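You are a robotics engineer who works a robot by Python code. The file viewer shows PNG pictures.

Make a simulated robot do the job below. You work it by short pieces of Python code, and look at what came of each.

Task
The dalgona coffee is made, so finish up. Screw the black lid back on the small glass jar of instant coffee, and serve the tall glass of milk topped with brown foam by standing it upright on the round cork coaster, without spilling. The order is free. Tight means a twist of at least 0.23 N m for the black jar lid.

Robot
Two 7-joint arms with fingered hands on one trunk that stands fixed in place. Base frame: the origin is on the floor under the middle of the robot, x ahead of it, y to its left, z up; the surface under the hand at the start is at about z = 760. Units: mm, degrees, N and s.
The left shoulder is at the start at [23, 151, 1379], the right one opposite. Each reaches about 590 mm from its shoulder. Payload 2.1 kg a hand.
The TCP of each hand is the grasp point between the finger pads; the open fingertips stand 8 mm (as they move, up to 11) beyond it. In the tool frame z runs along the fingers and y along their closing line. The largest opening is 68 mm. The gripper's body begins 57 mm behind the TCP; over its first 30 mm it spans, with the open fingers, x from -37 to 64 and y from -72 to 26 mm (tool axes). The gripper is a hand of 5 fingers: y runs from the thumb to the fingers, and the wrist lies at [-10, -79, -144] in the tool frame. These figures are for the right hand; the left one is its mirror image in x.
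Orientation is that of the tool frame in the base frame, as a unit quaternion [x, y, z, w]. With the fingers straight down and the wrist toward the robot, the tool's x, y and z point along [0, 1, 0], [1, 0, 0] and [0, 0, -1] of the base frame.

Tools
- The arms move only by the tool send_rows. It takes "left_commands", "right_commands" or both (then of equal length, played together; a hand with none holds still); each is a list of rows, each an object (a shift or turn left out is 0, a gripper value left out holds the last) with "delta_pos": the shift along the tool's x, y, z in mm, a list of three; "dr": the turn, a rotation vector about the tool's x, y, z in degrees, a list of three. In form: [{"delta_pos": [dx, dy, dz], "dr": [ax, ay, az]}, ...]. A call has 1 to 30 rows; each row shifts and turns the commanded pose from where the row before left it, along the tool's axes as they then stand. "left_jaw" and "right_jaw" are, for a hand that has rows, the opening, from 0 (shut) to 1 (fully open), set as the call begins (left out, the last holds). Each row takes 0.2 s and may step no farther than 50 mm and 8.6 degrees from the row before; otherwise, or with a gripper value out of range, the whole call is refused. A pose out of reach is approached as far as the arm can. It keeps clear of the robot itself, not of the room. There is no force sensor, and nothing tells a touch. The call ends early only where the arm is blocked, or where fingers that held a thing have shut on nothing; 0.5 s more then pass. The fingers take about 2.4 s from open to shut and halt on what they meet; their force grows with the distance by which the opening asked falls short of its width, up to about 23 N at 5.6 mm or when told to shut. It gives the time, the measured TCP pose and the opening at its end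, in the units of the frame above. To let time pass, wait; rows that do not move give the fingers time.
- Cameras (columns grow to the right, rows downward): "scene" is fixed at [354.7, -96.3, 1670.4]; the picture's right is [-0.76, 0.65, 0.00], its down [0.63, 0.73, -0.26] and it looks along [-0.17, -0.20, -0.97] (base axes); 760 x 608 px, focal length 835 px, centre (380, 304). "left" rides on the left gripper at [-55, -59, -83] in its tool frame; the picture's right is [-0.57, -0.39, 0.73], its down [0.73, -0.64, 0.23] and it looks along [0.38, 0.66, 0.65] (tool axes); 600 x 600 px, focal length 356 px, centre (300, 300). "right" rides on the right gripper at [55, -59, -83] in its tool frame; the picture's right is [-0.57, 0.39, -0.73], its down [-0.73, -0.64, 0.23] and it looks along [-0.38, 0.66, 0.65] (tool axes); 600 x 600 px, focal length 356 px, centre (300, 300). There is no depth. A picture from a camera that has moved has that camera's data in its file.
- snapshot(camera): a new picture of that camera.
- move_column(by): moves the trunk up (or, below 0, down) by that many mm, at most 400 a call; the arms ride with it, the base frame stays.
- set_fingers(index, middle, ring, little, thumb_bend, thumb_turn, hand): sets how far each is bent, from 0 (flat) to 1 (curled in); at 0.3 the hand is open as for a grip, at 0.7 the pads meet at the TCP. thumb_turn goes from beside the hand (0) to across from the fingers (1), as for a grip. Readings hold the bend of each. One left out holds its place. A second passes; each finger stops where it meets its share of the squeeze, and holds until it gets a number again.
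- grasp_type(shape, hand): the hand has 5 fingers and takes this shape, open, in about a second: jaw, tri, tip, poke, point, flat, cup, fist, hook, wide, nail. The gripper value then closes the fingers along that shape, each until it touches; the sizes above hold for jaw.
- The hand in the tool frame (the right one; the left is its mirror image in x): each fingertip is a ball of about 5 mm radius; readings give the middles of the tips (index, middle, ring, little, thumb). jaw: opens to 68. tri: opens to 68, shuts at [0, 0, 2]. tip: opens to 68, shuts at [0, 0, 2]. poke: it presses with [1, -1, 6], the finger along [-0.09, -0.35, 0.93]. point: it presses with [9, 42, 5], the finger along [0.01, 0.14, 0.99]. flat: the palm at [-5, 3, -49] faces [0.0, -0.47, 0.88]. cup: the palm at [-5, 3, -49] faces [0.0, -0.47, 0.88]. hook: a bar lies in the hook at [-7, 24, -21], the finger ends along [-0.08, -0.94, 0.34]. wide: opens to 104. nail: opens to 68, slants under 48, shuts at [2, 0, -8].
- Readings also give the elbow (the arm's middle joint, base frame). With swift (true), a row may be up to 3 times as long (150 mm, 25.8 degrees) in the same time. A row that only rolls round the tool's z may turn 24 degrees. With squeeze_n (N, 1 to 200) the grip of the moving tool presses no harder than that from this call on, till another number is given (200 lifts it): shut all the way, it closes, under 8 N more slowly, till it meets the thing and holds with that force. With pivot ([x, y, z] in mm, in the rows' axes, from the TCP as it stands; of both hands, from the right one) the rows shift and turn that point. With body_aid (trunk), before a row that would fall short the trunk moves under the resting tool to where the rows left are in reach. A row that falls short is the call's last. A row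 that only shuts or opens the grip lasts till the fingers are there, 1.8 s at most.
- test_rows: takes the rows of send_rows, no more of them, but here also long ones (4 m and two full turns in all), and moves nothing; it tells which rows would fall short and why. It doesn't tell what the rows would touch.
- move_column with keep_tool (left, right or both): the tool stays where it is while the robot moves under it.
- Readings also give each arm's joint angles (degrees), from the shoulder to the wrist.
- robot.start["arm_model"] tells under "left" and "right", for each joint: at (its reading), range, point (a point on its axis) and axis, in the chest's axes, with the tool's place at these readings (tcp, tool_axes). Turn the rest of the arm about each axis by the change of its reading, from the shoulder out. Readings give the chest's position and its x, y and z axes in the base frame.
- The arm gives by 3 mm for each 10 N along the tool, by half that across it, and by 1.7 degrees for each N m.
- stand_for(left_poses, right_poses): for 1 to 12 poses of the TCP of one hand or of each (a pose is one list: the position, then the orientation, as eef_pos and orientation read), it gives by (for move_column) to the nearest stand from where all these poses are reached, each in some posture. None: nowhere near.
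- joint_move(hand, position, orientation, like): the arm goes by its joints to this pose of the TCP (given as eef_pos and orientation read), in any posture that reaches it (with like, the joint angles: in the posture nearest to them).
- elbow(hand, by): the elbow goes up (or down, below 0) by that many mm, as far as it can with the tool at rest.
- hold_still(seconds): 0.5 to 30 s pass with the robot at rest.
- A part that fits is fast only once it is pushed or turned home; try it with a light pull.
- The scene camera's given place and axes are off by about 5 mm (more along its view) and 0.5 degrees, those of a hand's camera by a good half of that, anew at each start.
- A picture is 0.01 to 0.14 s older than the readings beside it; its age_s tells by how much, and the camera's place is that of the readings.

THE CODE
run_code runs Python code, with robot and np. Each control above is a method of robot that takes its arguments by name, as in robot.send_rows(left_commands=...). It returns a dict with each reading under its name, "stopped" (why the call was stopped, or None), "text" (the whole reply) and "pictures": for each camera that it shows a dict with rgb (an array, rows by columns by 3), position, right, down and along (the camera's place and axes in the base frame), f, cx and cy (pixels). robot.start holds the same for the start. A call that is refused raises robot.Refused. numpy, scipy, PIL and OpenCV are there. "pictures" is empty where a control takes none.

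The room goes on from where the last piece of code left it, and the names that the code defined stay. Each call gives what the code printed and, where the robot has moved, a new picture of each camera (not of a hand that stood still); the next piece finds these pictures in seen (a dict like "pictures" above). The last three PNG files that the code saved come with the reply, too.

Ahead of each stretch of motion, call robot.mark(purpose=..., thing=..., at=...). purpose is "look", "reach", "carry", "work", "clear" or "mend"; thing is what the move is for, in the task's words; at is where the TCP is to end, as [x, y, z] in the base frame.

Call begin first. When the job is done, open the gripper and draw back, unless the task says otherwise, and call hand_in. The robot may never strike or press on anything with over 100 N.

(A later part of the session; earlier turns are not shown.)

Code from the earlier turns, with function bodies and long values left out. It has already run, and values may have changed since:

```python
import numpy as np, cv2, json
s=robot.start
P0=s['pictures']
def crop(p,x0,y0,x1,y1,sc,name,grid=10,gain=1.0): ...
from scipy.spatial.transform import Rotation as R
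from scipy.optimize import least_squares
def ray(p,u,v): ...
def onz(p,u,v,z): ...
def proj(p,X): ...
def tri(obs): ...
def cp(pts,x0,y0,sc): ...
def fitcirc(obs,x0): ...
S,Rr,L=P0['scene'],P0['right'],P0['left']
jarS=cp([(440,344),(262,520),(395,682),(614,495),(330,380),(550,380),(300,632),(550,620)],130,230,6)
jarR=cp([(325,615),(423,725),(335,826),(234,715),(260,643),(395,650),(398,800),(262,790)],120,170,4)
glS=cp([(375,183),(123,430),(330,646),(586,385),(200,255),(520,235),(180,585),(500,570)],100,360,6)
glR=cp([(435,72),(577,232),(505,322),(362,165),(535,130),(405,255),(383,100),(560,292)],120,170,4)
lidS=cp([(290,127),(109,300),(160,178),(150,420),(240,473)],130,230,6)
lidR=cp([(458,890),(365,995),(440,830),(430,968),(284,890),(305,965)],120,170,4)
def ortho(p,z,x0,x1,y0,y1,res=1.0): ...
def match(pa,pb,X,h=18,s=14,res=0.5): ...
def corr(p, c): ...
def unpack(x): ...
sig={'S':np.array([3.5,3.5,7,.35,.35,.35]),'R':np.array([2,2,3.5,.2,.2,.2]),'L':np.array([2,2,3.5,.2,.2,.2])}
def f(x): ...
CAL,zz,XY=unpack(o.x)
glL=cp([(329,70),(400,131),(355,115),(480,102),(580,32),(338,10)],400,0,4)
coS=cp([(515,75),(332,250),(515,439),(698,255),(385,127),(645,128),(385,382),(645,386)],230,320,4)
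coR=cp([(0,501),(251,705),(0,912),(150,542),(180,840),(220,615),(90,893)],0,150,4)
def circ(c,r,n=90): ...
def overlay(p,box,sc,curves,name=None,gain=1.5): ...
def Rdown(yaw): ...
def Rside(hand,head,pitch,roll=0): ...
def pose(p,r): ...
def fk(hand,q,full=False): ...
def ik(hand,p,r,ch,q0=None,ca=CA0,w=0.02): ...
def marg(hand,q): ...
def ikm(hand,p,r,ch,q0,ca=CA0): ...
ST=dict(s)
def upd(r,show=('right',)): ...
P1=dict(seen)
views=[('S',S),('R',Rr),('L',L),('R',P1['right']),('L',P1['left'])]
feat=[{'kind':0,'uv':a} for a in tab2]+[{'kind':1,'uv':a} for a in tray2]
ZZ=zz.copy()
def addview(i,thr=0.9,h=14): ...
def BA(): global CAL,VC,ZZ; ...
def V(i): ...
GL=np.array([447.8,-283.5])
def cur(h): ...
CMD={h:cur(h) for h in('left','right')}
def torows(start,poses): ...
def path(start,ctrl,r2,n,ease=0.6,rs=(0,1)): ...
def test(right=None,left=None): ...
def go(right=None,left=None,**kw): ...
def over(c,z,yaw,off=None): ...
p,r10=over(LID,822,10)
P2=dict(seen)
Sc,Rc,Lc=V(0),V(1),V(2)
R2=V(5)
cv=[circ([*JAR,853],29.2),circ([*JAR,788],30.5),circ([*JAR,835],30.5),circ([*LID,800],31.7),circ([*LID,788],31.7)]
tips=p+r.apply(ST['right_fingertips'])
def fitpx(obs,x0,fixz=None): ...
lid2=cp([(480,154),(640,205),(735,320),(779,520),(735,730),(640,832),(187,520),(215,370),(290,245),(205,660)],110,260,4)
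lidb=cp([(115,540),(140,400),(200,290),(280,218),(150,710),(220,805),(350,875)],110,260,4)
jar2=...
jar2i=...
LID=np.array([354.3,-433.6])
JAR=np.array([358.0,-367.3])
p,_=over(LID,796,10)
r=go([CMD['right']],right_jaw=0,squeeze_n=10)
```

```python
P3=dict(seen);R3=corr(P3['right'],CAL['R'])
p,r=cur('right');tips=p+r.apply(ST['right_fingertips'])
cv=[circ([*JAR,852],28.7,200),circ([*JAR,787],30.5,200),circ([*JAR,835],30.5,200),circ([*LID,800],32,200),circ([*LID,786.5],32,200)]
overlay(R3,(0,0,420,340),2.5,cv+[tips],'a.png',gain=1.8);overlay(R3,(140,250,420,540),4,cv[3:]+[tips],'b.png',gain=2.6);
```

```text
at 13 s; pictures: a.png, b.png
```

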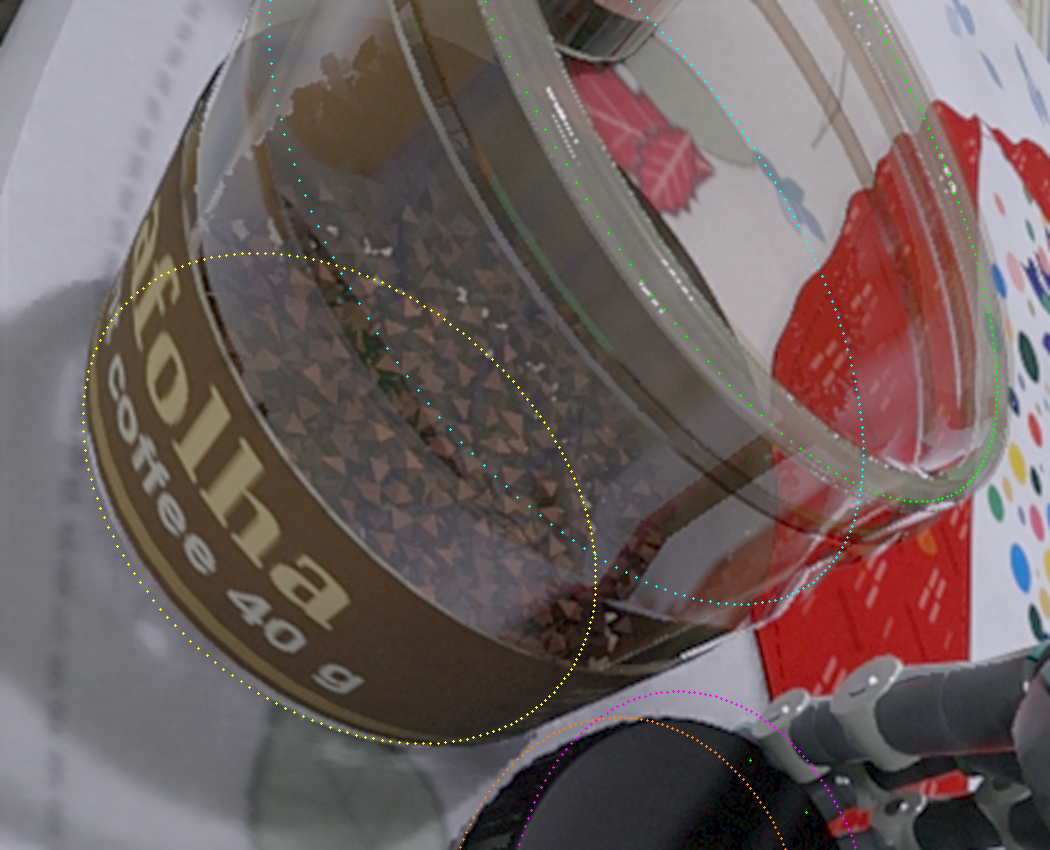

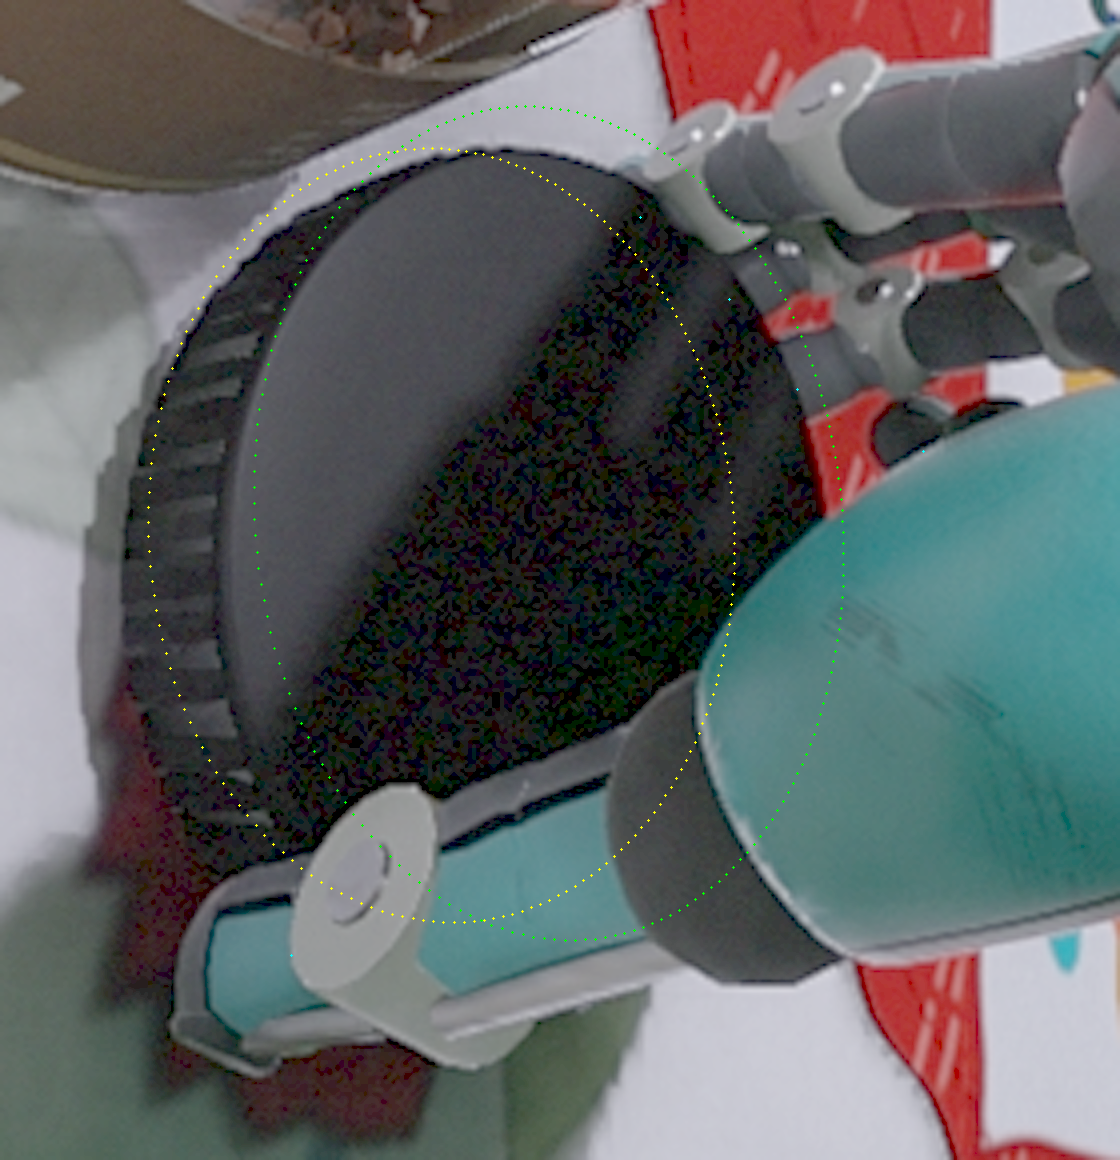

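```python
def camtool(pic,hand='right'):
    # pose of the tool that belongs to a hand picture
    Mb=np.stack([pic['right'],pic['down'],pic['along']],1)
    r=R.from_matrix(Mb@MT[hand].T);return np.array(pic['position'])-r.apply(PT[hand]),r
MT={};PT={}
for h in('left','right'):
    r0=R.from_quat(s[h+'_orientation']);pc=P0[h]
    MT[h]=r0.as_matrix().T@np.stack([pc['right'],pc['down'],pc['along']],1);PT[h]=r0.inv().apply(pc['position']-np.array(s[h+'_eef_pos']))
print(PT,camtool(P3['right'])[0],camtool(P2['right'])[0])
def circ3(c,r,tilt,dz=0,n=721):
    return R.from_rotvec(np.radians([tilt[0],tilt[1],0])).apply(circ([0,0,dz],r,n))+c
def cres(p,C,pts):
    c=proj(p,C);r=[]
    for u in pts:
        d=np.hypot(*(c-u).T);i=min(d.argmin(),len(c)-2);t=c[i+1]-c[i];t/=np.linalg.norm(t)
        r.append(t[0]*(u[1]-c[i,1])-t[1]*(u[0]-c[i,0]))
    return r
def fitlid(p,top,bot,x0,ts=0.1):
    f=lambda x: np.r_[cres(p,circ3(x[:3],32,x[3:]),top),cres(p,circ3(x[:3],32.2,x[3:],-13.5),bot),ts*x[3:]]
    o=least_squares(f,np.r_[x0,0.01,0.01],x_scale=1.,diff_step=None);return o.x,np.std(o.fun)
top=cp([(500,148),(600,168),(700,236),(765,325),(807,420),(825,510),(220,560),(235,420),(290,280),(232,720)],140,250,4)
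bot=cp([(123,580),(140,450),(180,350),(250,255),(330,198),(140,710)],140,250,4)
x,e=fitlid(R3,top,bot,[350,-435,800]);print(x,e)
p,r=camtool(P3['right']);LIDT=r.inv().apply(x[:3]-p);print('lid top centre in tool',LIDT)
OFF=np.array([LIDT[0],LIDT[1],0])
CMD['right']=cur('right')
for y0 in(20,35,50):
    p1,r1=over(JAR,874,y0);p0=CMD['right'][0]
    pp=path(CMD['right'],[p0+[0,-3,70],p0+[0,-5,100],p1+[0,-20,15],p1],r1,10,rs=(0.3,1))
    test(pp+[over(JAR,856,y) for y in range(y0,-141,-10)][:20])
```

```text
{'left': array([-54.86, -57.7 , -83.96]), 'right': array([ 56.02, -59.12, -81.74])} [ 352.2  -431.65  799.43] [ 353.91 -430.92  822.83]
[ 352.58 -436.03  796.24   -0.15   -3.03] 0.8037240831800118
lid top centre in tool [-4.38 -0.36  3.18]
TEST every row is in reach
right fingertips at the last pose, as now bent (base frame): [[341.0, -393.0, 851.0], [334.0, -384.0, 853.0], [329.0, -375.0, 855.0], [323.0, -366.0, 863.0], [391.0, -346.0, 853.0]]
TEST every row is in reach
right fingertips at the last pose, as now bent (base frame): [[343.0, -394.0, 851.0], [335.0, -386.0, 853.0], [329.0, -377.0, 855.0], [323.0, -370.0, 863.0], [389.0, -343.0, 853.0]]
TEST every row is in reach
right fingertips at the last pose, as now bent (base frame): [[341.0, -393.0, 851.0], [333.0, -384.0, 853.0], [329.0, -375.0, 855.0], [323.0, -366.0, 863.0], [391.0, -346.0, 853.0]]
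at 13 s; pictures: scene
```

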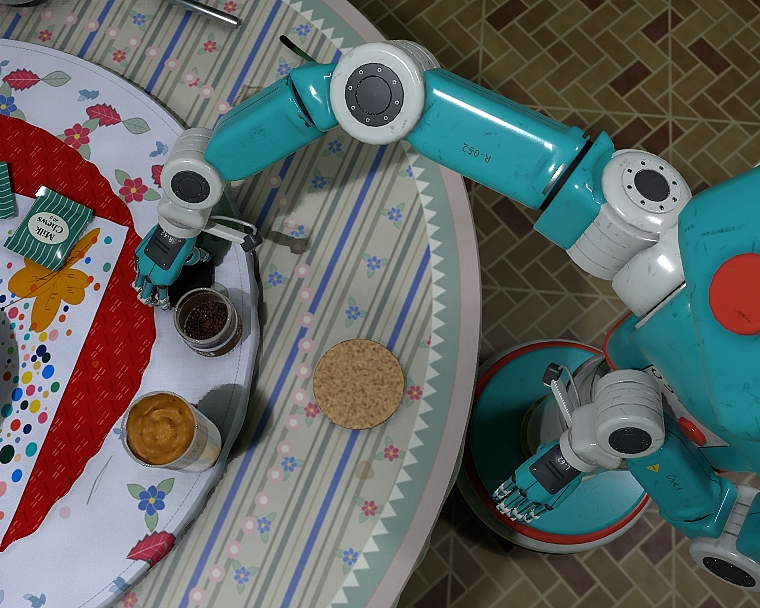

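```python
PT={'left':np.array([-55.,-59,-83]),'right':np.array([55.,-59,-83])}
OFF=np.array([-3.,-2.5,0])
p1,r1=over(JAR,873,50);p0=CMD['right'][0]
pp=path(CMD['right'],[p0+[0,-3,45],p0+[0,-8,75],p0+[0,-8,100],p1+[0,-15,17],p1],r1,13,rs=(0.35,1))
for p,r in pp:
    c=p+r.apply(OFF);print(p,'gap',round(np.hypot(*(c[:2]-JAR))-62.5,1),'bottom',round(p[2]-12,1))
ok=all(np.hypot(*((p+r.apply(OFF))[:2]-JAR))-62.5>3.5 or p[2]-12>859 for p,r in pp)
print(ok)
if ok:
    robot.mark(purpose='carry',thing='black lid',at=p1.tolist())
    r=go(pp);print(ST['right_fingertips'],ST.get("right joints allow a turn about the tool's z of"))
```

```text
[ 352.1  -432.74  806.95] gap 6.8 bottom 795.0
[ 352.1  -433.7   819.04] gap 7.7 bottom 807.0
[ 352.12 -434.75  832.87] gap 8.8 bottom 820.9
[ 352.19 -435.24  847.13] gap 9.2 bottom 835.1
[ 352.39 -434.16  860.52] gap 8.1 bottom 848.5
[ 352.78 -430.3   871.86] gap 4.4 bottom 859.9
[ 353.43 -422.85  880.15] gap -3.0 bottom 868.2
[ 354.31 -411.9   884.81] gap -13.9 bottom 872.8
[ 355.3  -398.75  885.87] gap -27.0 bottom 873.9
[ 356.22 -385.56  884.  ] gap -40.3 bottom 872.0
[ 356.89 -374.59  880.37] gap -51.3 bottom 868.4
[ 357.23 -367.23  876.31] gap -58.7 bottom 864.3
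[ 357.31 -363.46  873.  ] gap -62.5 bottom 861.0
True
right t 17.0 [357.9, -362.2, 873.0] yawY 50.4 z [-0.003, 0.003, -1.0] w 61.2 bend [0.37, 0.39, 0.42, 0.44, 0.14, 0.98] q [-51.6, 108.0, 38.0, 64.2, 146.0, -63.0, -78.8] el [127.3, -353.6, 1061.8]
   err [0.59 1.26 0.  ] [0.19 0.18 0.38]
[[4.2, 31.6, 4.0], [-7.2, 31.4, 3.2], [-18.0, 28.7, 0.2], [-27.8, 27.9, -8.8], [-0.2, -38.1, 1.3]] [200.0, -20.0]
at 17 s; pictures: scene, right
```

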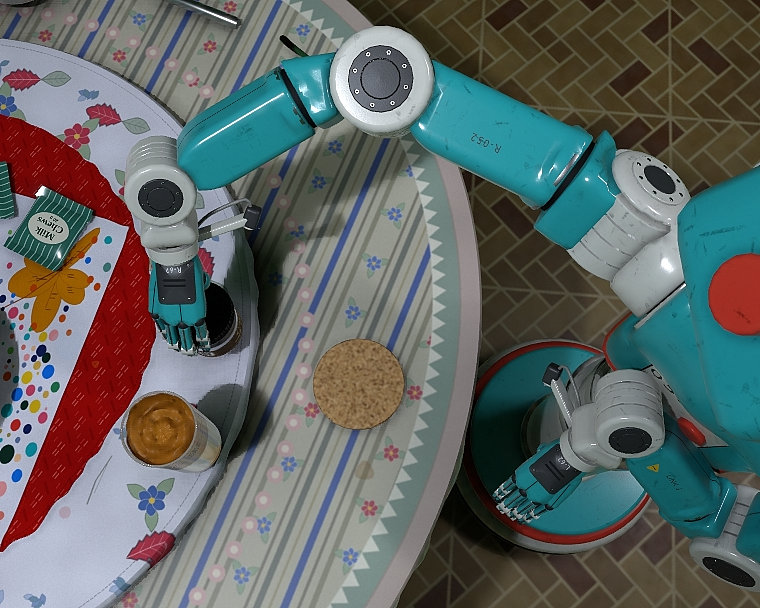

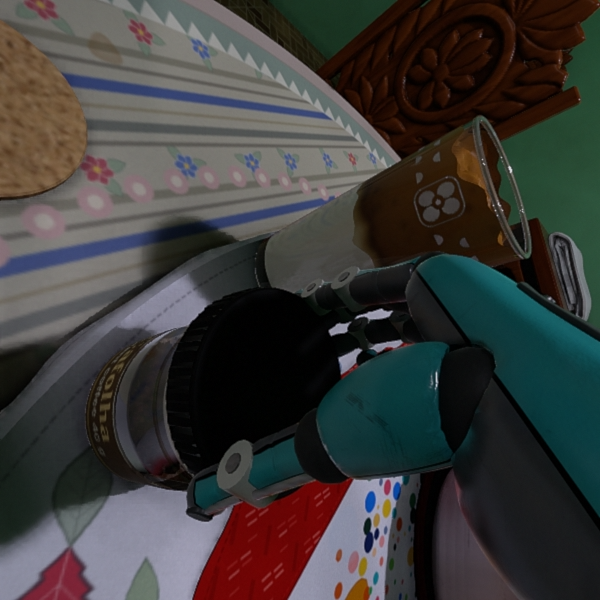

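```python
P4=dict(seen)
views.append(('R',P3['right']));addview(6,thr=0.88);views.append(('R',P4['right']));addview(7,thr=0.88)
import inspect
VS=np.array([.6,.6,.6,.15,.15,.15])
def BA():
    global CAL,ZZ,VC
    T=[t for t in feat if len(t['obs'])>1];nv=len(views)
    idx=[[(j,o[1],o[2]) for j,t in enumerate(T) for o in t['obs'] if o[0]==i] for i in range(nv)]
    kinds=np.array([t['kind'] for t in T])
    def f(x):
        C={'S':x[0:6],'R':x[6:12],'L':x[12:18]};z=x[18:20];V=x[20:20+6*nv].reshape(nv,6);XY=x[20+6*nv:].reshape(-1,2)
        X=np.c_[XY,z[kinds]];r=[]
        for i,(n,p) in enumerate(views):
            if not idx[i]: continue
            a=np.array(idx[i]);pc=corr(p,C[n]+V[i])
            r.append(((proj(pc,X[a[:,0].astype(int)])-a[:,1:])/(0.3 if i<3 else 0.6)).ravel())
        for n in C: r.append(C[n]/sig[n])
        r.append((V/VS).ravel());r.append([(z[0]-760)/3])
        return np.concatenate(r)
    Sc=corr(S,CAL['S'])
    x0=np.r_[CAL['S'],CAL['R'],CAL['L'],ZZ,np.zeros(6*nv),np.array([onz(Sc,*t['uv'],ZZ[t['kind']])[:2] for t in T]).ravel()]
    o=least_squares(f,x0,loss='soft_l1',f_scale=2);x=o.x
    CAL={'S':x[0:6],'R':x[6:12],'L':x[12:18]};ZZ=x[18:20];VC=x[20:20+6*nv].reshape(nv,6)
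    print(CAL,ZZ,'rms',np.std(o.fun))
BA();print(VC)
Sc,Rc,Lc,R2,R3,R4=V(0),V(1),V(2),V(5),V(6),V(7)
print('jar rim',fitpx([(Sc,jarS),(Rc,jarR),(R2,jar2)],[357,-368,853,29]))
print('lid top',fitpx([(Sc,lidS[:4]),(Rc,lidR),(R2,lid2)],[354,-434,800,32]))
print('lid gripped',fitlid(R3,top,bot,[350,-435,800]),fitlid(R3,top,bot,[350,-435,800],ts=10))
p,r=camtool(P4['right']);print(p);c=p+r.apply(OFF)
cv=[circ([*JAR,852],29.2,200),circ([*JAR,787],30.5,200),circ([*JAR,835],30.5,200),circ(c+[0,0,1],32,200),circ(c+[0,0,-12.5],32,200)]
overlay(R4,(70,260,380,540),4,cv,'b.png',gain=2.6);
overlay(corr(P4['scene'],CAL['S']),(140,250,270,380),7,cv,'a.png',gain=2);
```

```text
view 6 matches 1
view 7 matches 18
{'S': array([-0.51,  3.84,  4.45,  0.03,  0.03, -0.43]), 'R': array([ 0.61, -0.88,  0.92,  0.04, -0.11,  0.37]), 'L': array([-0.13,  0.45, -2.86, -0.03,  0.11,  0.06])} [759.14 787.94] rms 0.37697664867371977
[[-0.01  0.1   0.03  0.01  0.01 -0.07]
 [ 0.32  0.14 -0.15 -0.13  0.02 -0.02]
 [ 0.05  0.15  0.03 -0.03  0.06  0.06]
 [-0.07 -0.01  0.19 -0.03  0.03 -0.1 ]
 [-0.06 -0.11 -0.1   0.02 -0.   -0.03]
 [ 0.36  0.32 -0.44  0.07 -0.08  0.18]
 [-0.38 -0.57  0.45  0.14 -0.08  0.02]
 [-0.18 -0.   -0.01 -0.03  0.04  0.1 ]]
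jar rim (array([ 358.49, -367.47,  852.38,   28.59]), np.float64(0.9347745268379932))
lid top (array([ 354.1 , -433.22,  800.47,   31.99]), np.float64(0.8079077570719603))
lid gripped (array([ 353.26, -435.  ,  795.79,   -0.08,   -3.17]), np.float64(0.8040440827045465)) (array([ 351.35, -434.33,  798.66,   -0.04,   -0.06]), np.float64(1.32040878661873))
[ 357.64 -360.28  871.67]
at 17 s; pictures: b.png, a.png
```

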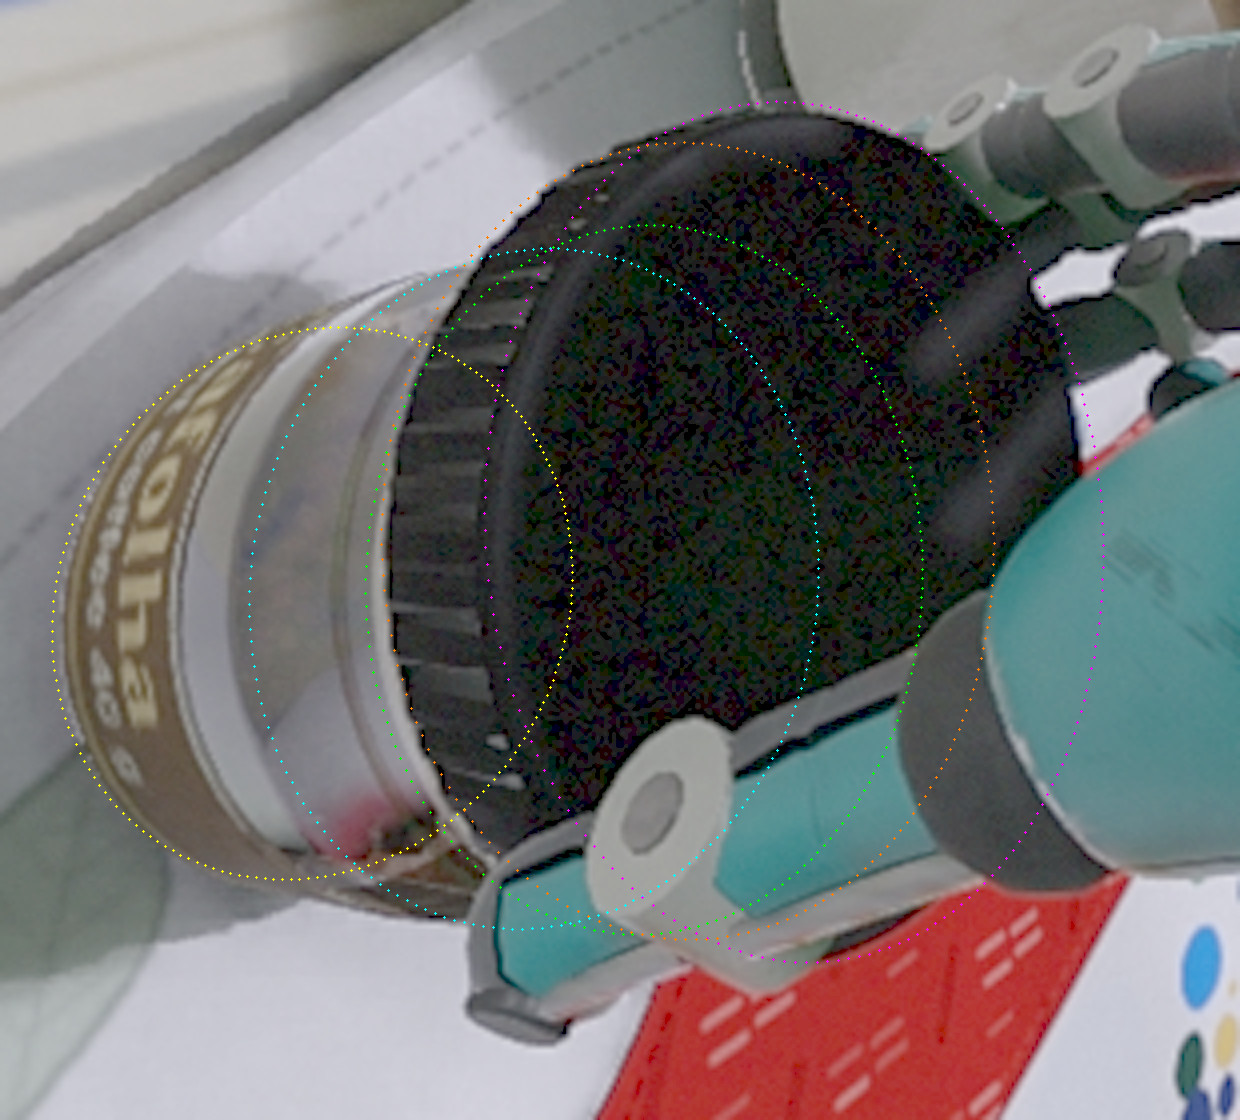

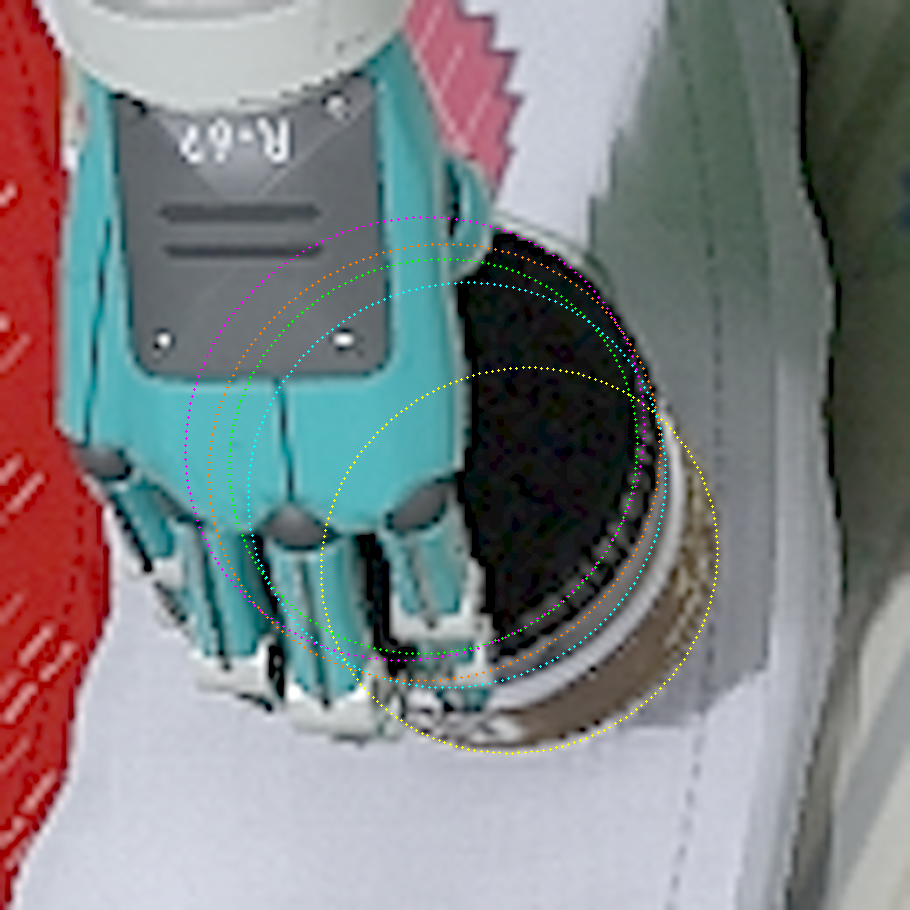

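```python
from scipy.spatial import ConvexHull
def solid(prof,c,tilt=(0,0),n=121):
    Pn=np.vstack([circ([0,0,z],r,n)[:-1] for r,z in prof]);return R.from_rotvec(np.radians([tilt[0],tilt[1],0])).apply(Pn)+c
def sres(p,X,pts):
    h=ConvexHull(proj(p,X));return (np.array(pts)@h.equations[:,:2].T+h.equations[:,2]).max(1)
def lidprof(r,h,b=1.5): return [(r,0),(r,h-b),(r-0.3*b,h-0.3*b),(r-b,h)]
sil2=lid2[:6]+lidb+cp([(470,890),(420,158)],110,260,4);rib2=cp([(183,500),(186,595),(208,372),(208,690),(222,330)],110,260,4)
f=lambda x: np.r_[sres(R2,solid(lidprof(x[2],x[3]),[x[0],x[1],ZZ[1]]),sil2),cres(R2,circ([x[0],x[1],ZZ[1]+x[4]],x[2],721),rib2),sres(Sc,solid(lidprof(x[2],x[3]),[x[0],x[1],ZZ[1]]),lidS)]
o=least_squares(f,[354,-433,32,13,10]);print(o.x,np.std(o.fun));LR,LH,LRB=o.x[2:]
sil3=top[:6]+bot;rib3=cp([(215,545),(218,660),(222,432),(255,335),(228,735)],140,250,4)
def fl(obs,rib,x0):
    f=lambda x: np.r_[np.concatenate([w*sres(p,solid(lidprof(LR,LH),x[:3],x[3:]),pts) for p,pts,w in obs]),cres(obs[0][0],circ3(x[:3],LR,x[3:],LRB),rib),0.05*x[3:]]
    o=least_squares(f,np.r_[x0,0.1,0.1]);return o.x,np.std(o.fun),np.sqrt(np.diag(np.linalg.inv(o.jac.T@o.jac)))*0.5
print('gripped',fl([(R3,sil3,1)],rib3,[351,-434,788]))
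sil4=cp([(390,560),(402,430),(440,325),(490,245),(560,180),(680,128),(790,110),(880,127),(950,170),(1030,285),(1070,395),(1080,465),(400,670),(440,785),(480,845)],70,260,4)
rib4=cp([(480,612),(478,510),(490,425),(510,360),(540,275),(490,680)],70,260,4)
S4=corr(P4['scene'],CAL['S']+VC[0]);silS=cp([(500,229),(570,262),(620,320),(655,400),(660,480),(635,555),(580,625),(510,668)],140,250,7)
print('hover',fl([(R4,sil4,1)],rib4,[358,-365,860]));x,_,_=res=fl([(R4,sil4,1),(S4,silS,1)],rib4,[358,-365,860]);print('hover2',res)
# jar silhouette in this picture
jb=cp([(62,620),(80,500),(130,420),(200,365),(75,730),(130,820),(210,875)],70,260,4)
print('jar base',fitpx([(R4,jb[:3]+jb[4:])],[358,-367,788,30],fixz=790))
jb3=cp([(90,400),(110,500),(170,600),(270,695),(370,738)],0,0,2.5);jb2=cp([(30,600),(55,720),(130,840),(250,925),(360,950)],0,0,3)
print('jar base all',fitpx([(R4,jb[:3]+jb[4:]),(R3,jb3),(R2,jb2)],[358,-367,788,30]))
print(CMD['right'][0],cur('right')[0])
```

```text
[ 353.95 -433.09   31.84   14.15   11.27] 0.570859682412811
gripped (array([ 351.51, -434.  ,  785.44,    0.96,   -0.74]), np.float64(0.658930441905263), array([0.4 , 0.11, 0.46, 0.41, 0.46]))
hover (array([ 357.83, -363.93,  858.86,    4.34,    2.65]), np.float64(0.6157965507092175), array([0.18, 0.14, 0.27, 0.5 , 0.2 ]))
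hover2 (array([ 357.9 , -363.81,  858.69,    4.5 ,    2.67]), np.float64(0.6467790628268382), array([0.14, 0.12, 0.21, 0.47, 0.19]))
jar base (array([ 360.22, -366.51,  790.  ,   33.12]), np.float64(0.488248676947434))
jar base all (array([ 357.81, -367.46,  792.23,   31.09]), np.float64(1.091574837443262))
[ 357.31 -363.46  873.  ] [ 357.9 -362.2  873. ]
at 17 s; pictures: none, as the robot has not moved
```

```python
p0,r0=CMD['right']
rel=np.array([0.3,-3.6,-12.9]);OFFL=r0.inv().apply(rel)   # lid bottom centre in the tool frame
RL=R.from_rotvec(np.radians([-3.9,-2.6,0]))*r0
c0=p0+rel            # in commanded coordinates; truly at z 859
AX=c0[:2]+[0.5,-2.8];print(c0,AX)
def lidpose(z,turn,RL_=None):
    r=R.from_euler('z',-turn,degrees=True)*(RL if RL_ is None else RL_);return np.array([*AX,z])-r.apply(OFFL),r
a=lidpose(c0[2]-2,0);b=lidpose(c0[2]-12,0)
robot.mark(purpose='carry',thing='black lid',at=b[0].tolist())
r=go(path(CMD['right'],[a[0]],a[1],3)+path(a,[b[0]],b[1],5));print(ST['right_fingertips'])
def jarview(name='b.png',extra=[],box=(40,240,380,560),sc=3.5,gain=2.4):
    pic=robot.snapshot(camera='right')['pictures']['right'];pc=corr(pic,CAL['R'])
    overlay(pc,box,sc,[circ([*JAR,792],31,200),circ([*JAR,845],31.84,200),circ([*JAR,859],30.5,200)]+extra,name,gain=gain);print('cam tcp',camtool(pic)[0]);return pc
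R5=jarview()
```

```text
[ 357.61 -367.06  860.1 ] [ 358.11 -369.86]
right t 19.0 [358.6, -364.9, 860.6] yawY 50.2 z [0.043, -0.069, -0.997] w 61.2 bend [0.36, 0.39, 0.42, 0.44, 0.13, 0.98] q [-50.1, 105.5, 36.6, 69.7, 141.0, -56.3, -78.5] el [118.5, -358.0, 1057.7]
   err [ 1.37  0.49 -0.1 ] [-0.05  0.14  0.22]
[[4.2, 31.6, 4.0], [-7.2, 31.4, 3.2], [-18.0, 28.2, 1.1], [-27.8, 27.9, -8.8], [1.0, -38.4, 0.9]]
cam tcp [ 358.23 -363.89  858.72]
at 19 s; pictures: scene, right, b.png
```

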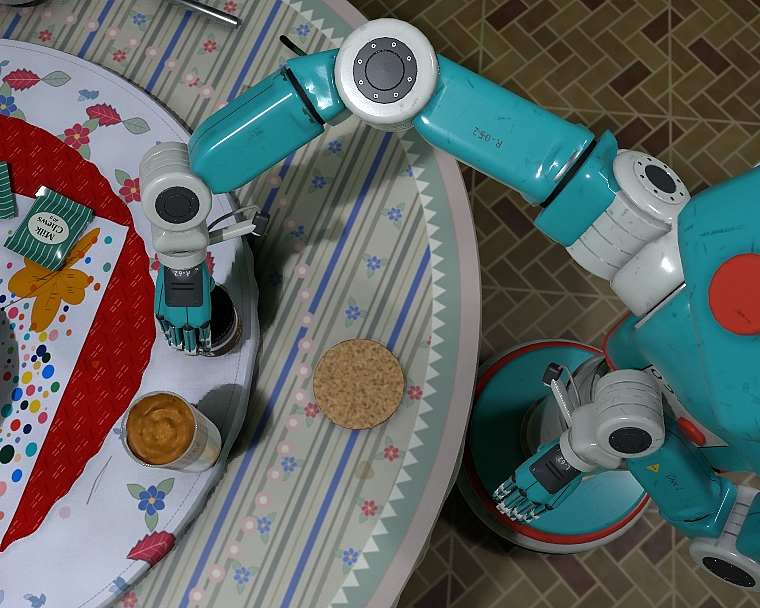

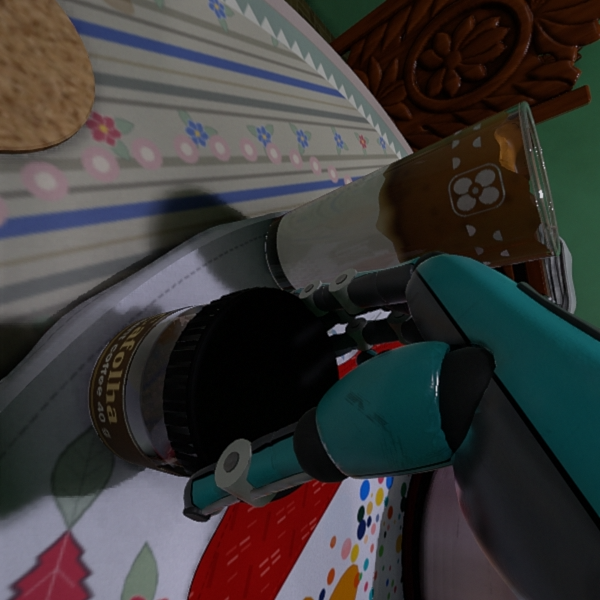

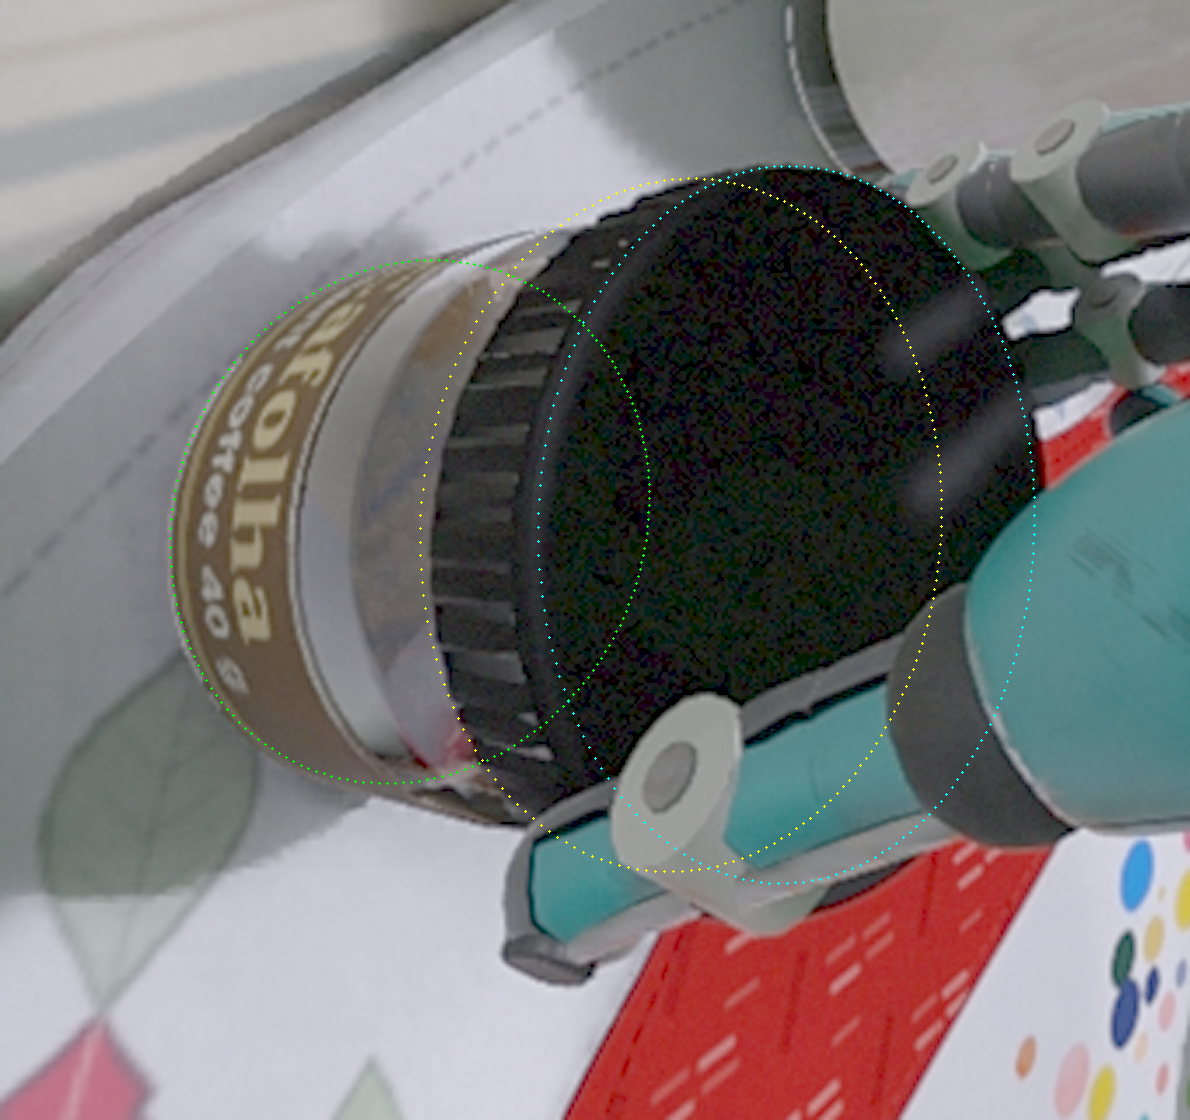

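```python
z0=c0[2]-12
angs=[0,5,15,28,42,56,70,83,94,100]
pp=[lidpose(z0-1.5-1.5*a/100,a) for a in angs]
for p,r in pp[-3:]:
    c=p+r.apply(PT['right']);print(c,'to glass wall',np.hypot(*(c[:2]-GL))-34)
try: torows(CMD['right'],pp)
except Exception as e: print(e)
angs=[0,4]+list(np.linspace(12,96,11))+[100]
pp=[lidpose(z0-1.5-1.5*a/100,a) for a in angs]
robot.mark(purpose='work',thing='black lid',at=pp[-1][0].tolist())
r=go(pp);print(ST['right_fingertips'])
R6=jarview()
```

```text
[ 347.96 -285.84  937.72] to glass wall 65.86609812688997
[ 364.18 -285.44  937.55] to glass wall 49.64306492709174
[ 372.97 -286.54  937.46] to glass wall 40.89192625480611
right t 22.1 [364.7, -367.9, 857.1] yawY -49.4 z [-0.078, -0.031, -0.996] w 60.2 bend [0.38, 0.39, 0.42, 0.44, 0.31, 0.97] q [-33.3, 121.4, 11.1, 99.5, 67.5, -52.8, 91.8] el [143.2, -335.4, 1109.6]
   err [ 2.04  1.87 -0.6 ] [0.15 0.2  0.63]
[[4.3, 31.1, 3.3], [-7.2, 31.4, 3.2], [-17.9, 28.5, -0.5], [-27.8, 27.9, -8.8], [1.0, -38.4, 0.9]]
cam tcp [ 363.39 -366.22  857.6 ]
at 22 s; pictures: scene, right, b.png
```

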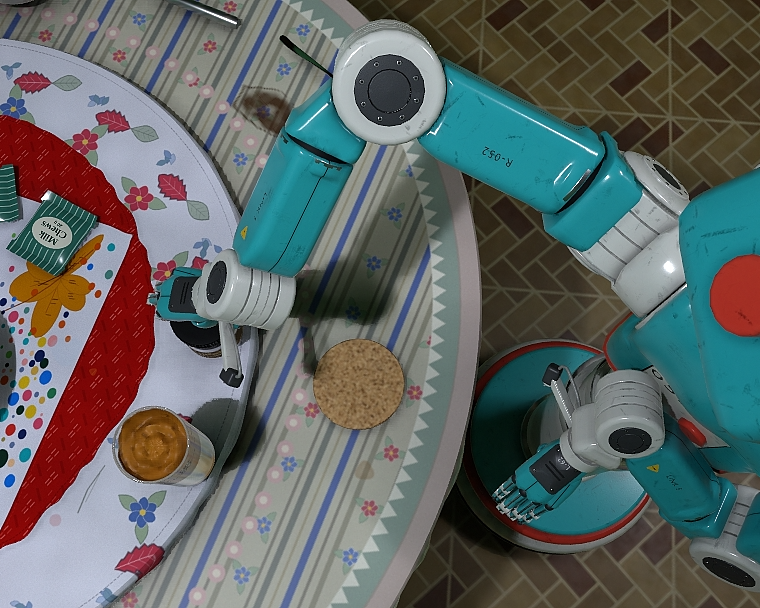

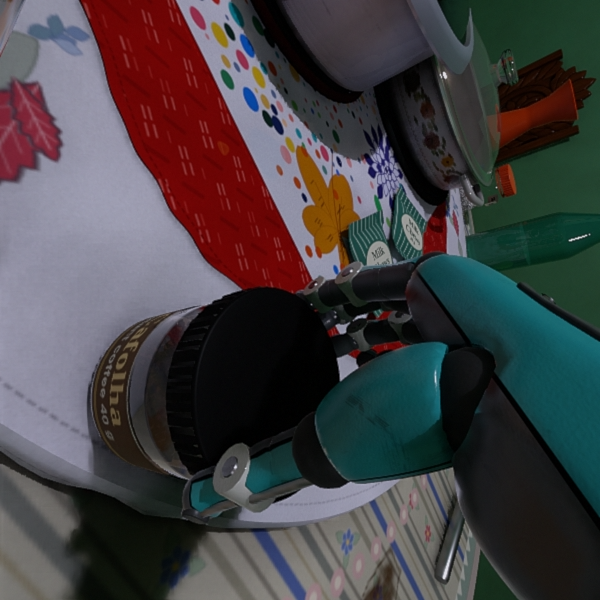

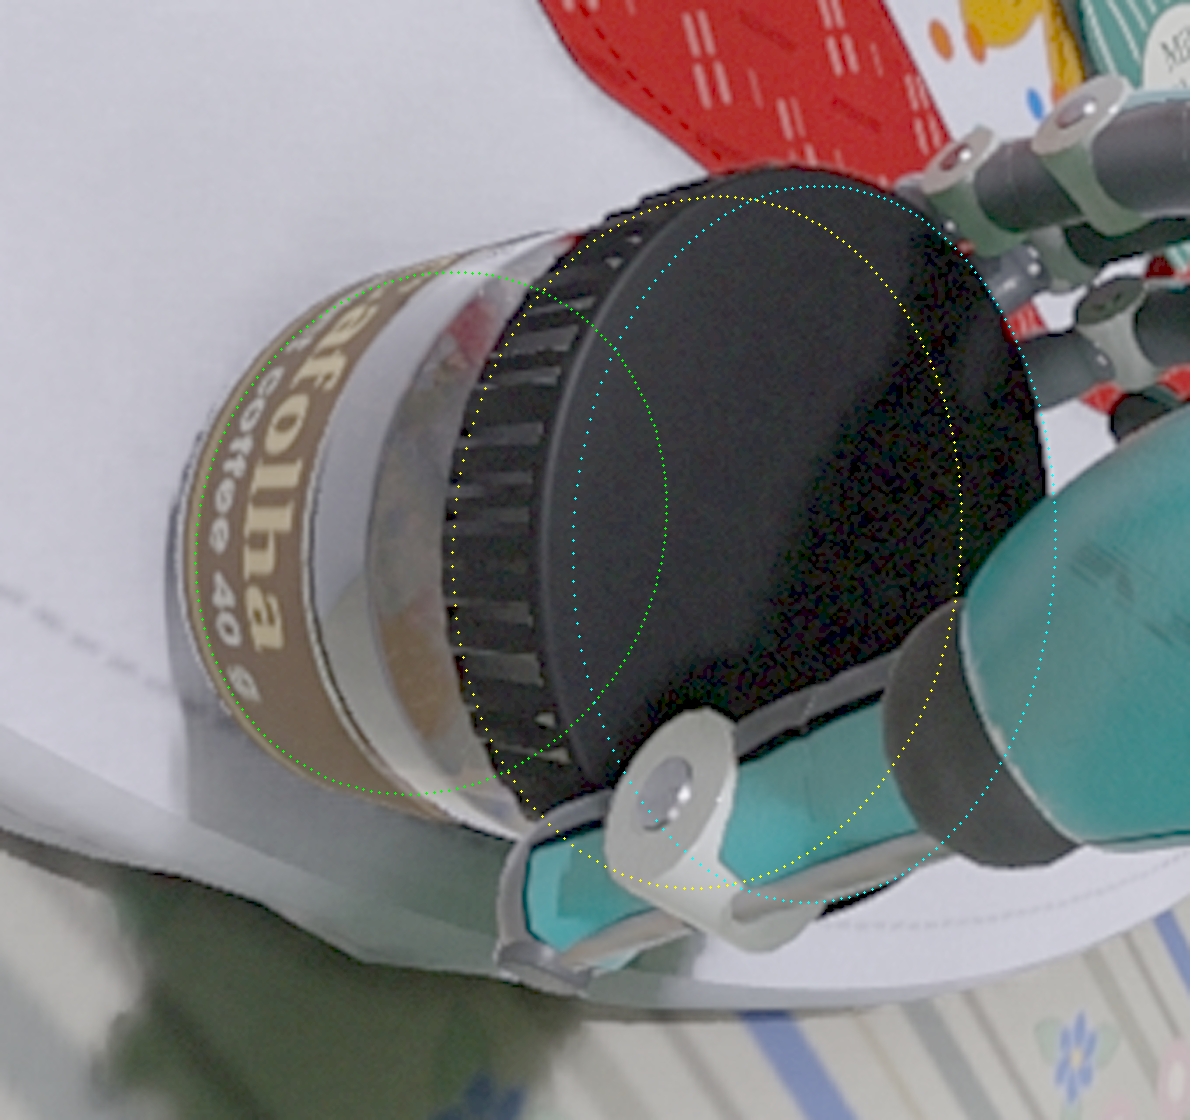

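```python
pt={'position':PT['right'],'right':MT['right'][:,0],'down':MT['right'][:,1],'along':MT['right'][:,2],'f':355.8,'cx':300,'cy':300}
ptc=corr(pt,CAL['R'])
def onx(u,v,x):
    o,d=ray(ptc,u,v);return o+d*(x-o[0])/d[0]
for n,(u,v) in zip(['tip pad','pad bend','IP disc','prox pad start','prox pad end','ring inner','ring outer','thenar'],cp([(505,900),(545,825),(666,793),(740,680),(900,612),(960,600),(1040,865),(1100,470)],40,240,3.5)):
    print(n,[onx(u,v,x).round(1).tolist() for x in(0,5,10)])
# turntable angle
S6=corr(seen['scene'],CAL['S']+VC[0])
def trayang(Sn):
    A=[];B=[]
    for uv in[(152,499),(133,189),(165,177),(77,135),(103,114),(159,149),(21,78),(44,354),(25,393),(60,290),(128,227)]:
        X=onz(Sc,*uv,ZZ[1]);mx,_,d=match(Sc,Sn,X,h=16,s=45)
        if mx>0.85: A.append(X[:2]);B.append(X[:2]+d[:2])
    A=np.array(A);B=np.array(B)
    def f(x):
        c,s_=np.cos(np.radians(x[2])),np.sin(np.radians(x[2]));return ((A-x[:2])@np.array([[c,s_],[-s_,c]])+x[:2]-B).ravel()
    o=least_squares(f,[590,-571,-1],loss='soft_l1');return o.x,len(A),np.std(o.fun)
print(trayang(S6))
crop(P1['scene'],270,170,470,320,5,'a.png',gain=1.5);crop(P0['scene'],240,50,500,250,4,'b.png',gain=1.5);crop(seen['scene'],100,230,300,500,4,'c.png',gain=1.5)
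```

```text
tip pad [[0.0, -40.6, 10.7], [5.0, -42.1, 2.2], [10.0, -43.7, -6.3]]
pad bend [[0.0, -34.9, 11.4], [5.0, -36.9, 2.8], [10.0, -39.0, -5.8]]
IP disc [[0.0, -31.3, -1.3], [5.0, -33.7, -8.8], [10.0, -36.1, -16.2]]
prox pad start [[0.0, -22.1, -2.9], [5.0, -25.3, -10.2], [10.0, -28.5, -17.4]]
prox pad end [[0.0, -16.3, -16.9], [5.0, -20.1, -22.9], [10.0, -23.8, -28.9]]
ring inner [[0.0, -15.5, -22.3], [5.0, -19.3, -27.8], [10.0, -23.2, -33.4]]
ring outer [[0.0, -32.9, -36.4], [5.0, -35.2, -40.6], [10.0, -37.4, -44.9]]
thenar [[0.0, -4.8, -30.6], [5.0, -9.6, -35.4], [10.0, -14.4, -40.2]]
(array([ 593.07, -571.09,   -2.62]), 11, np.float64(0.24767445167590935))
at 22 s; pictures: a.png, b.png, c.png
```

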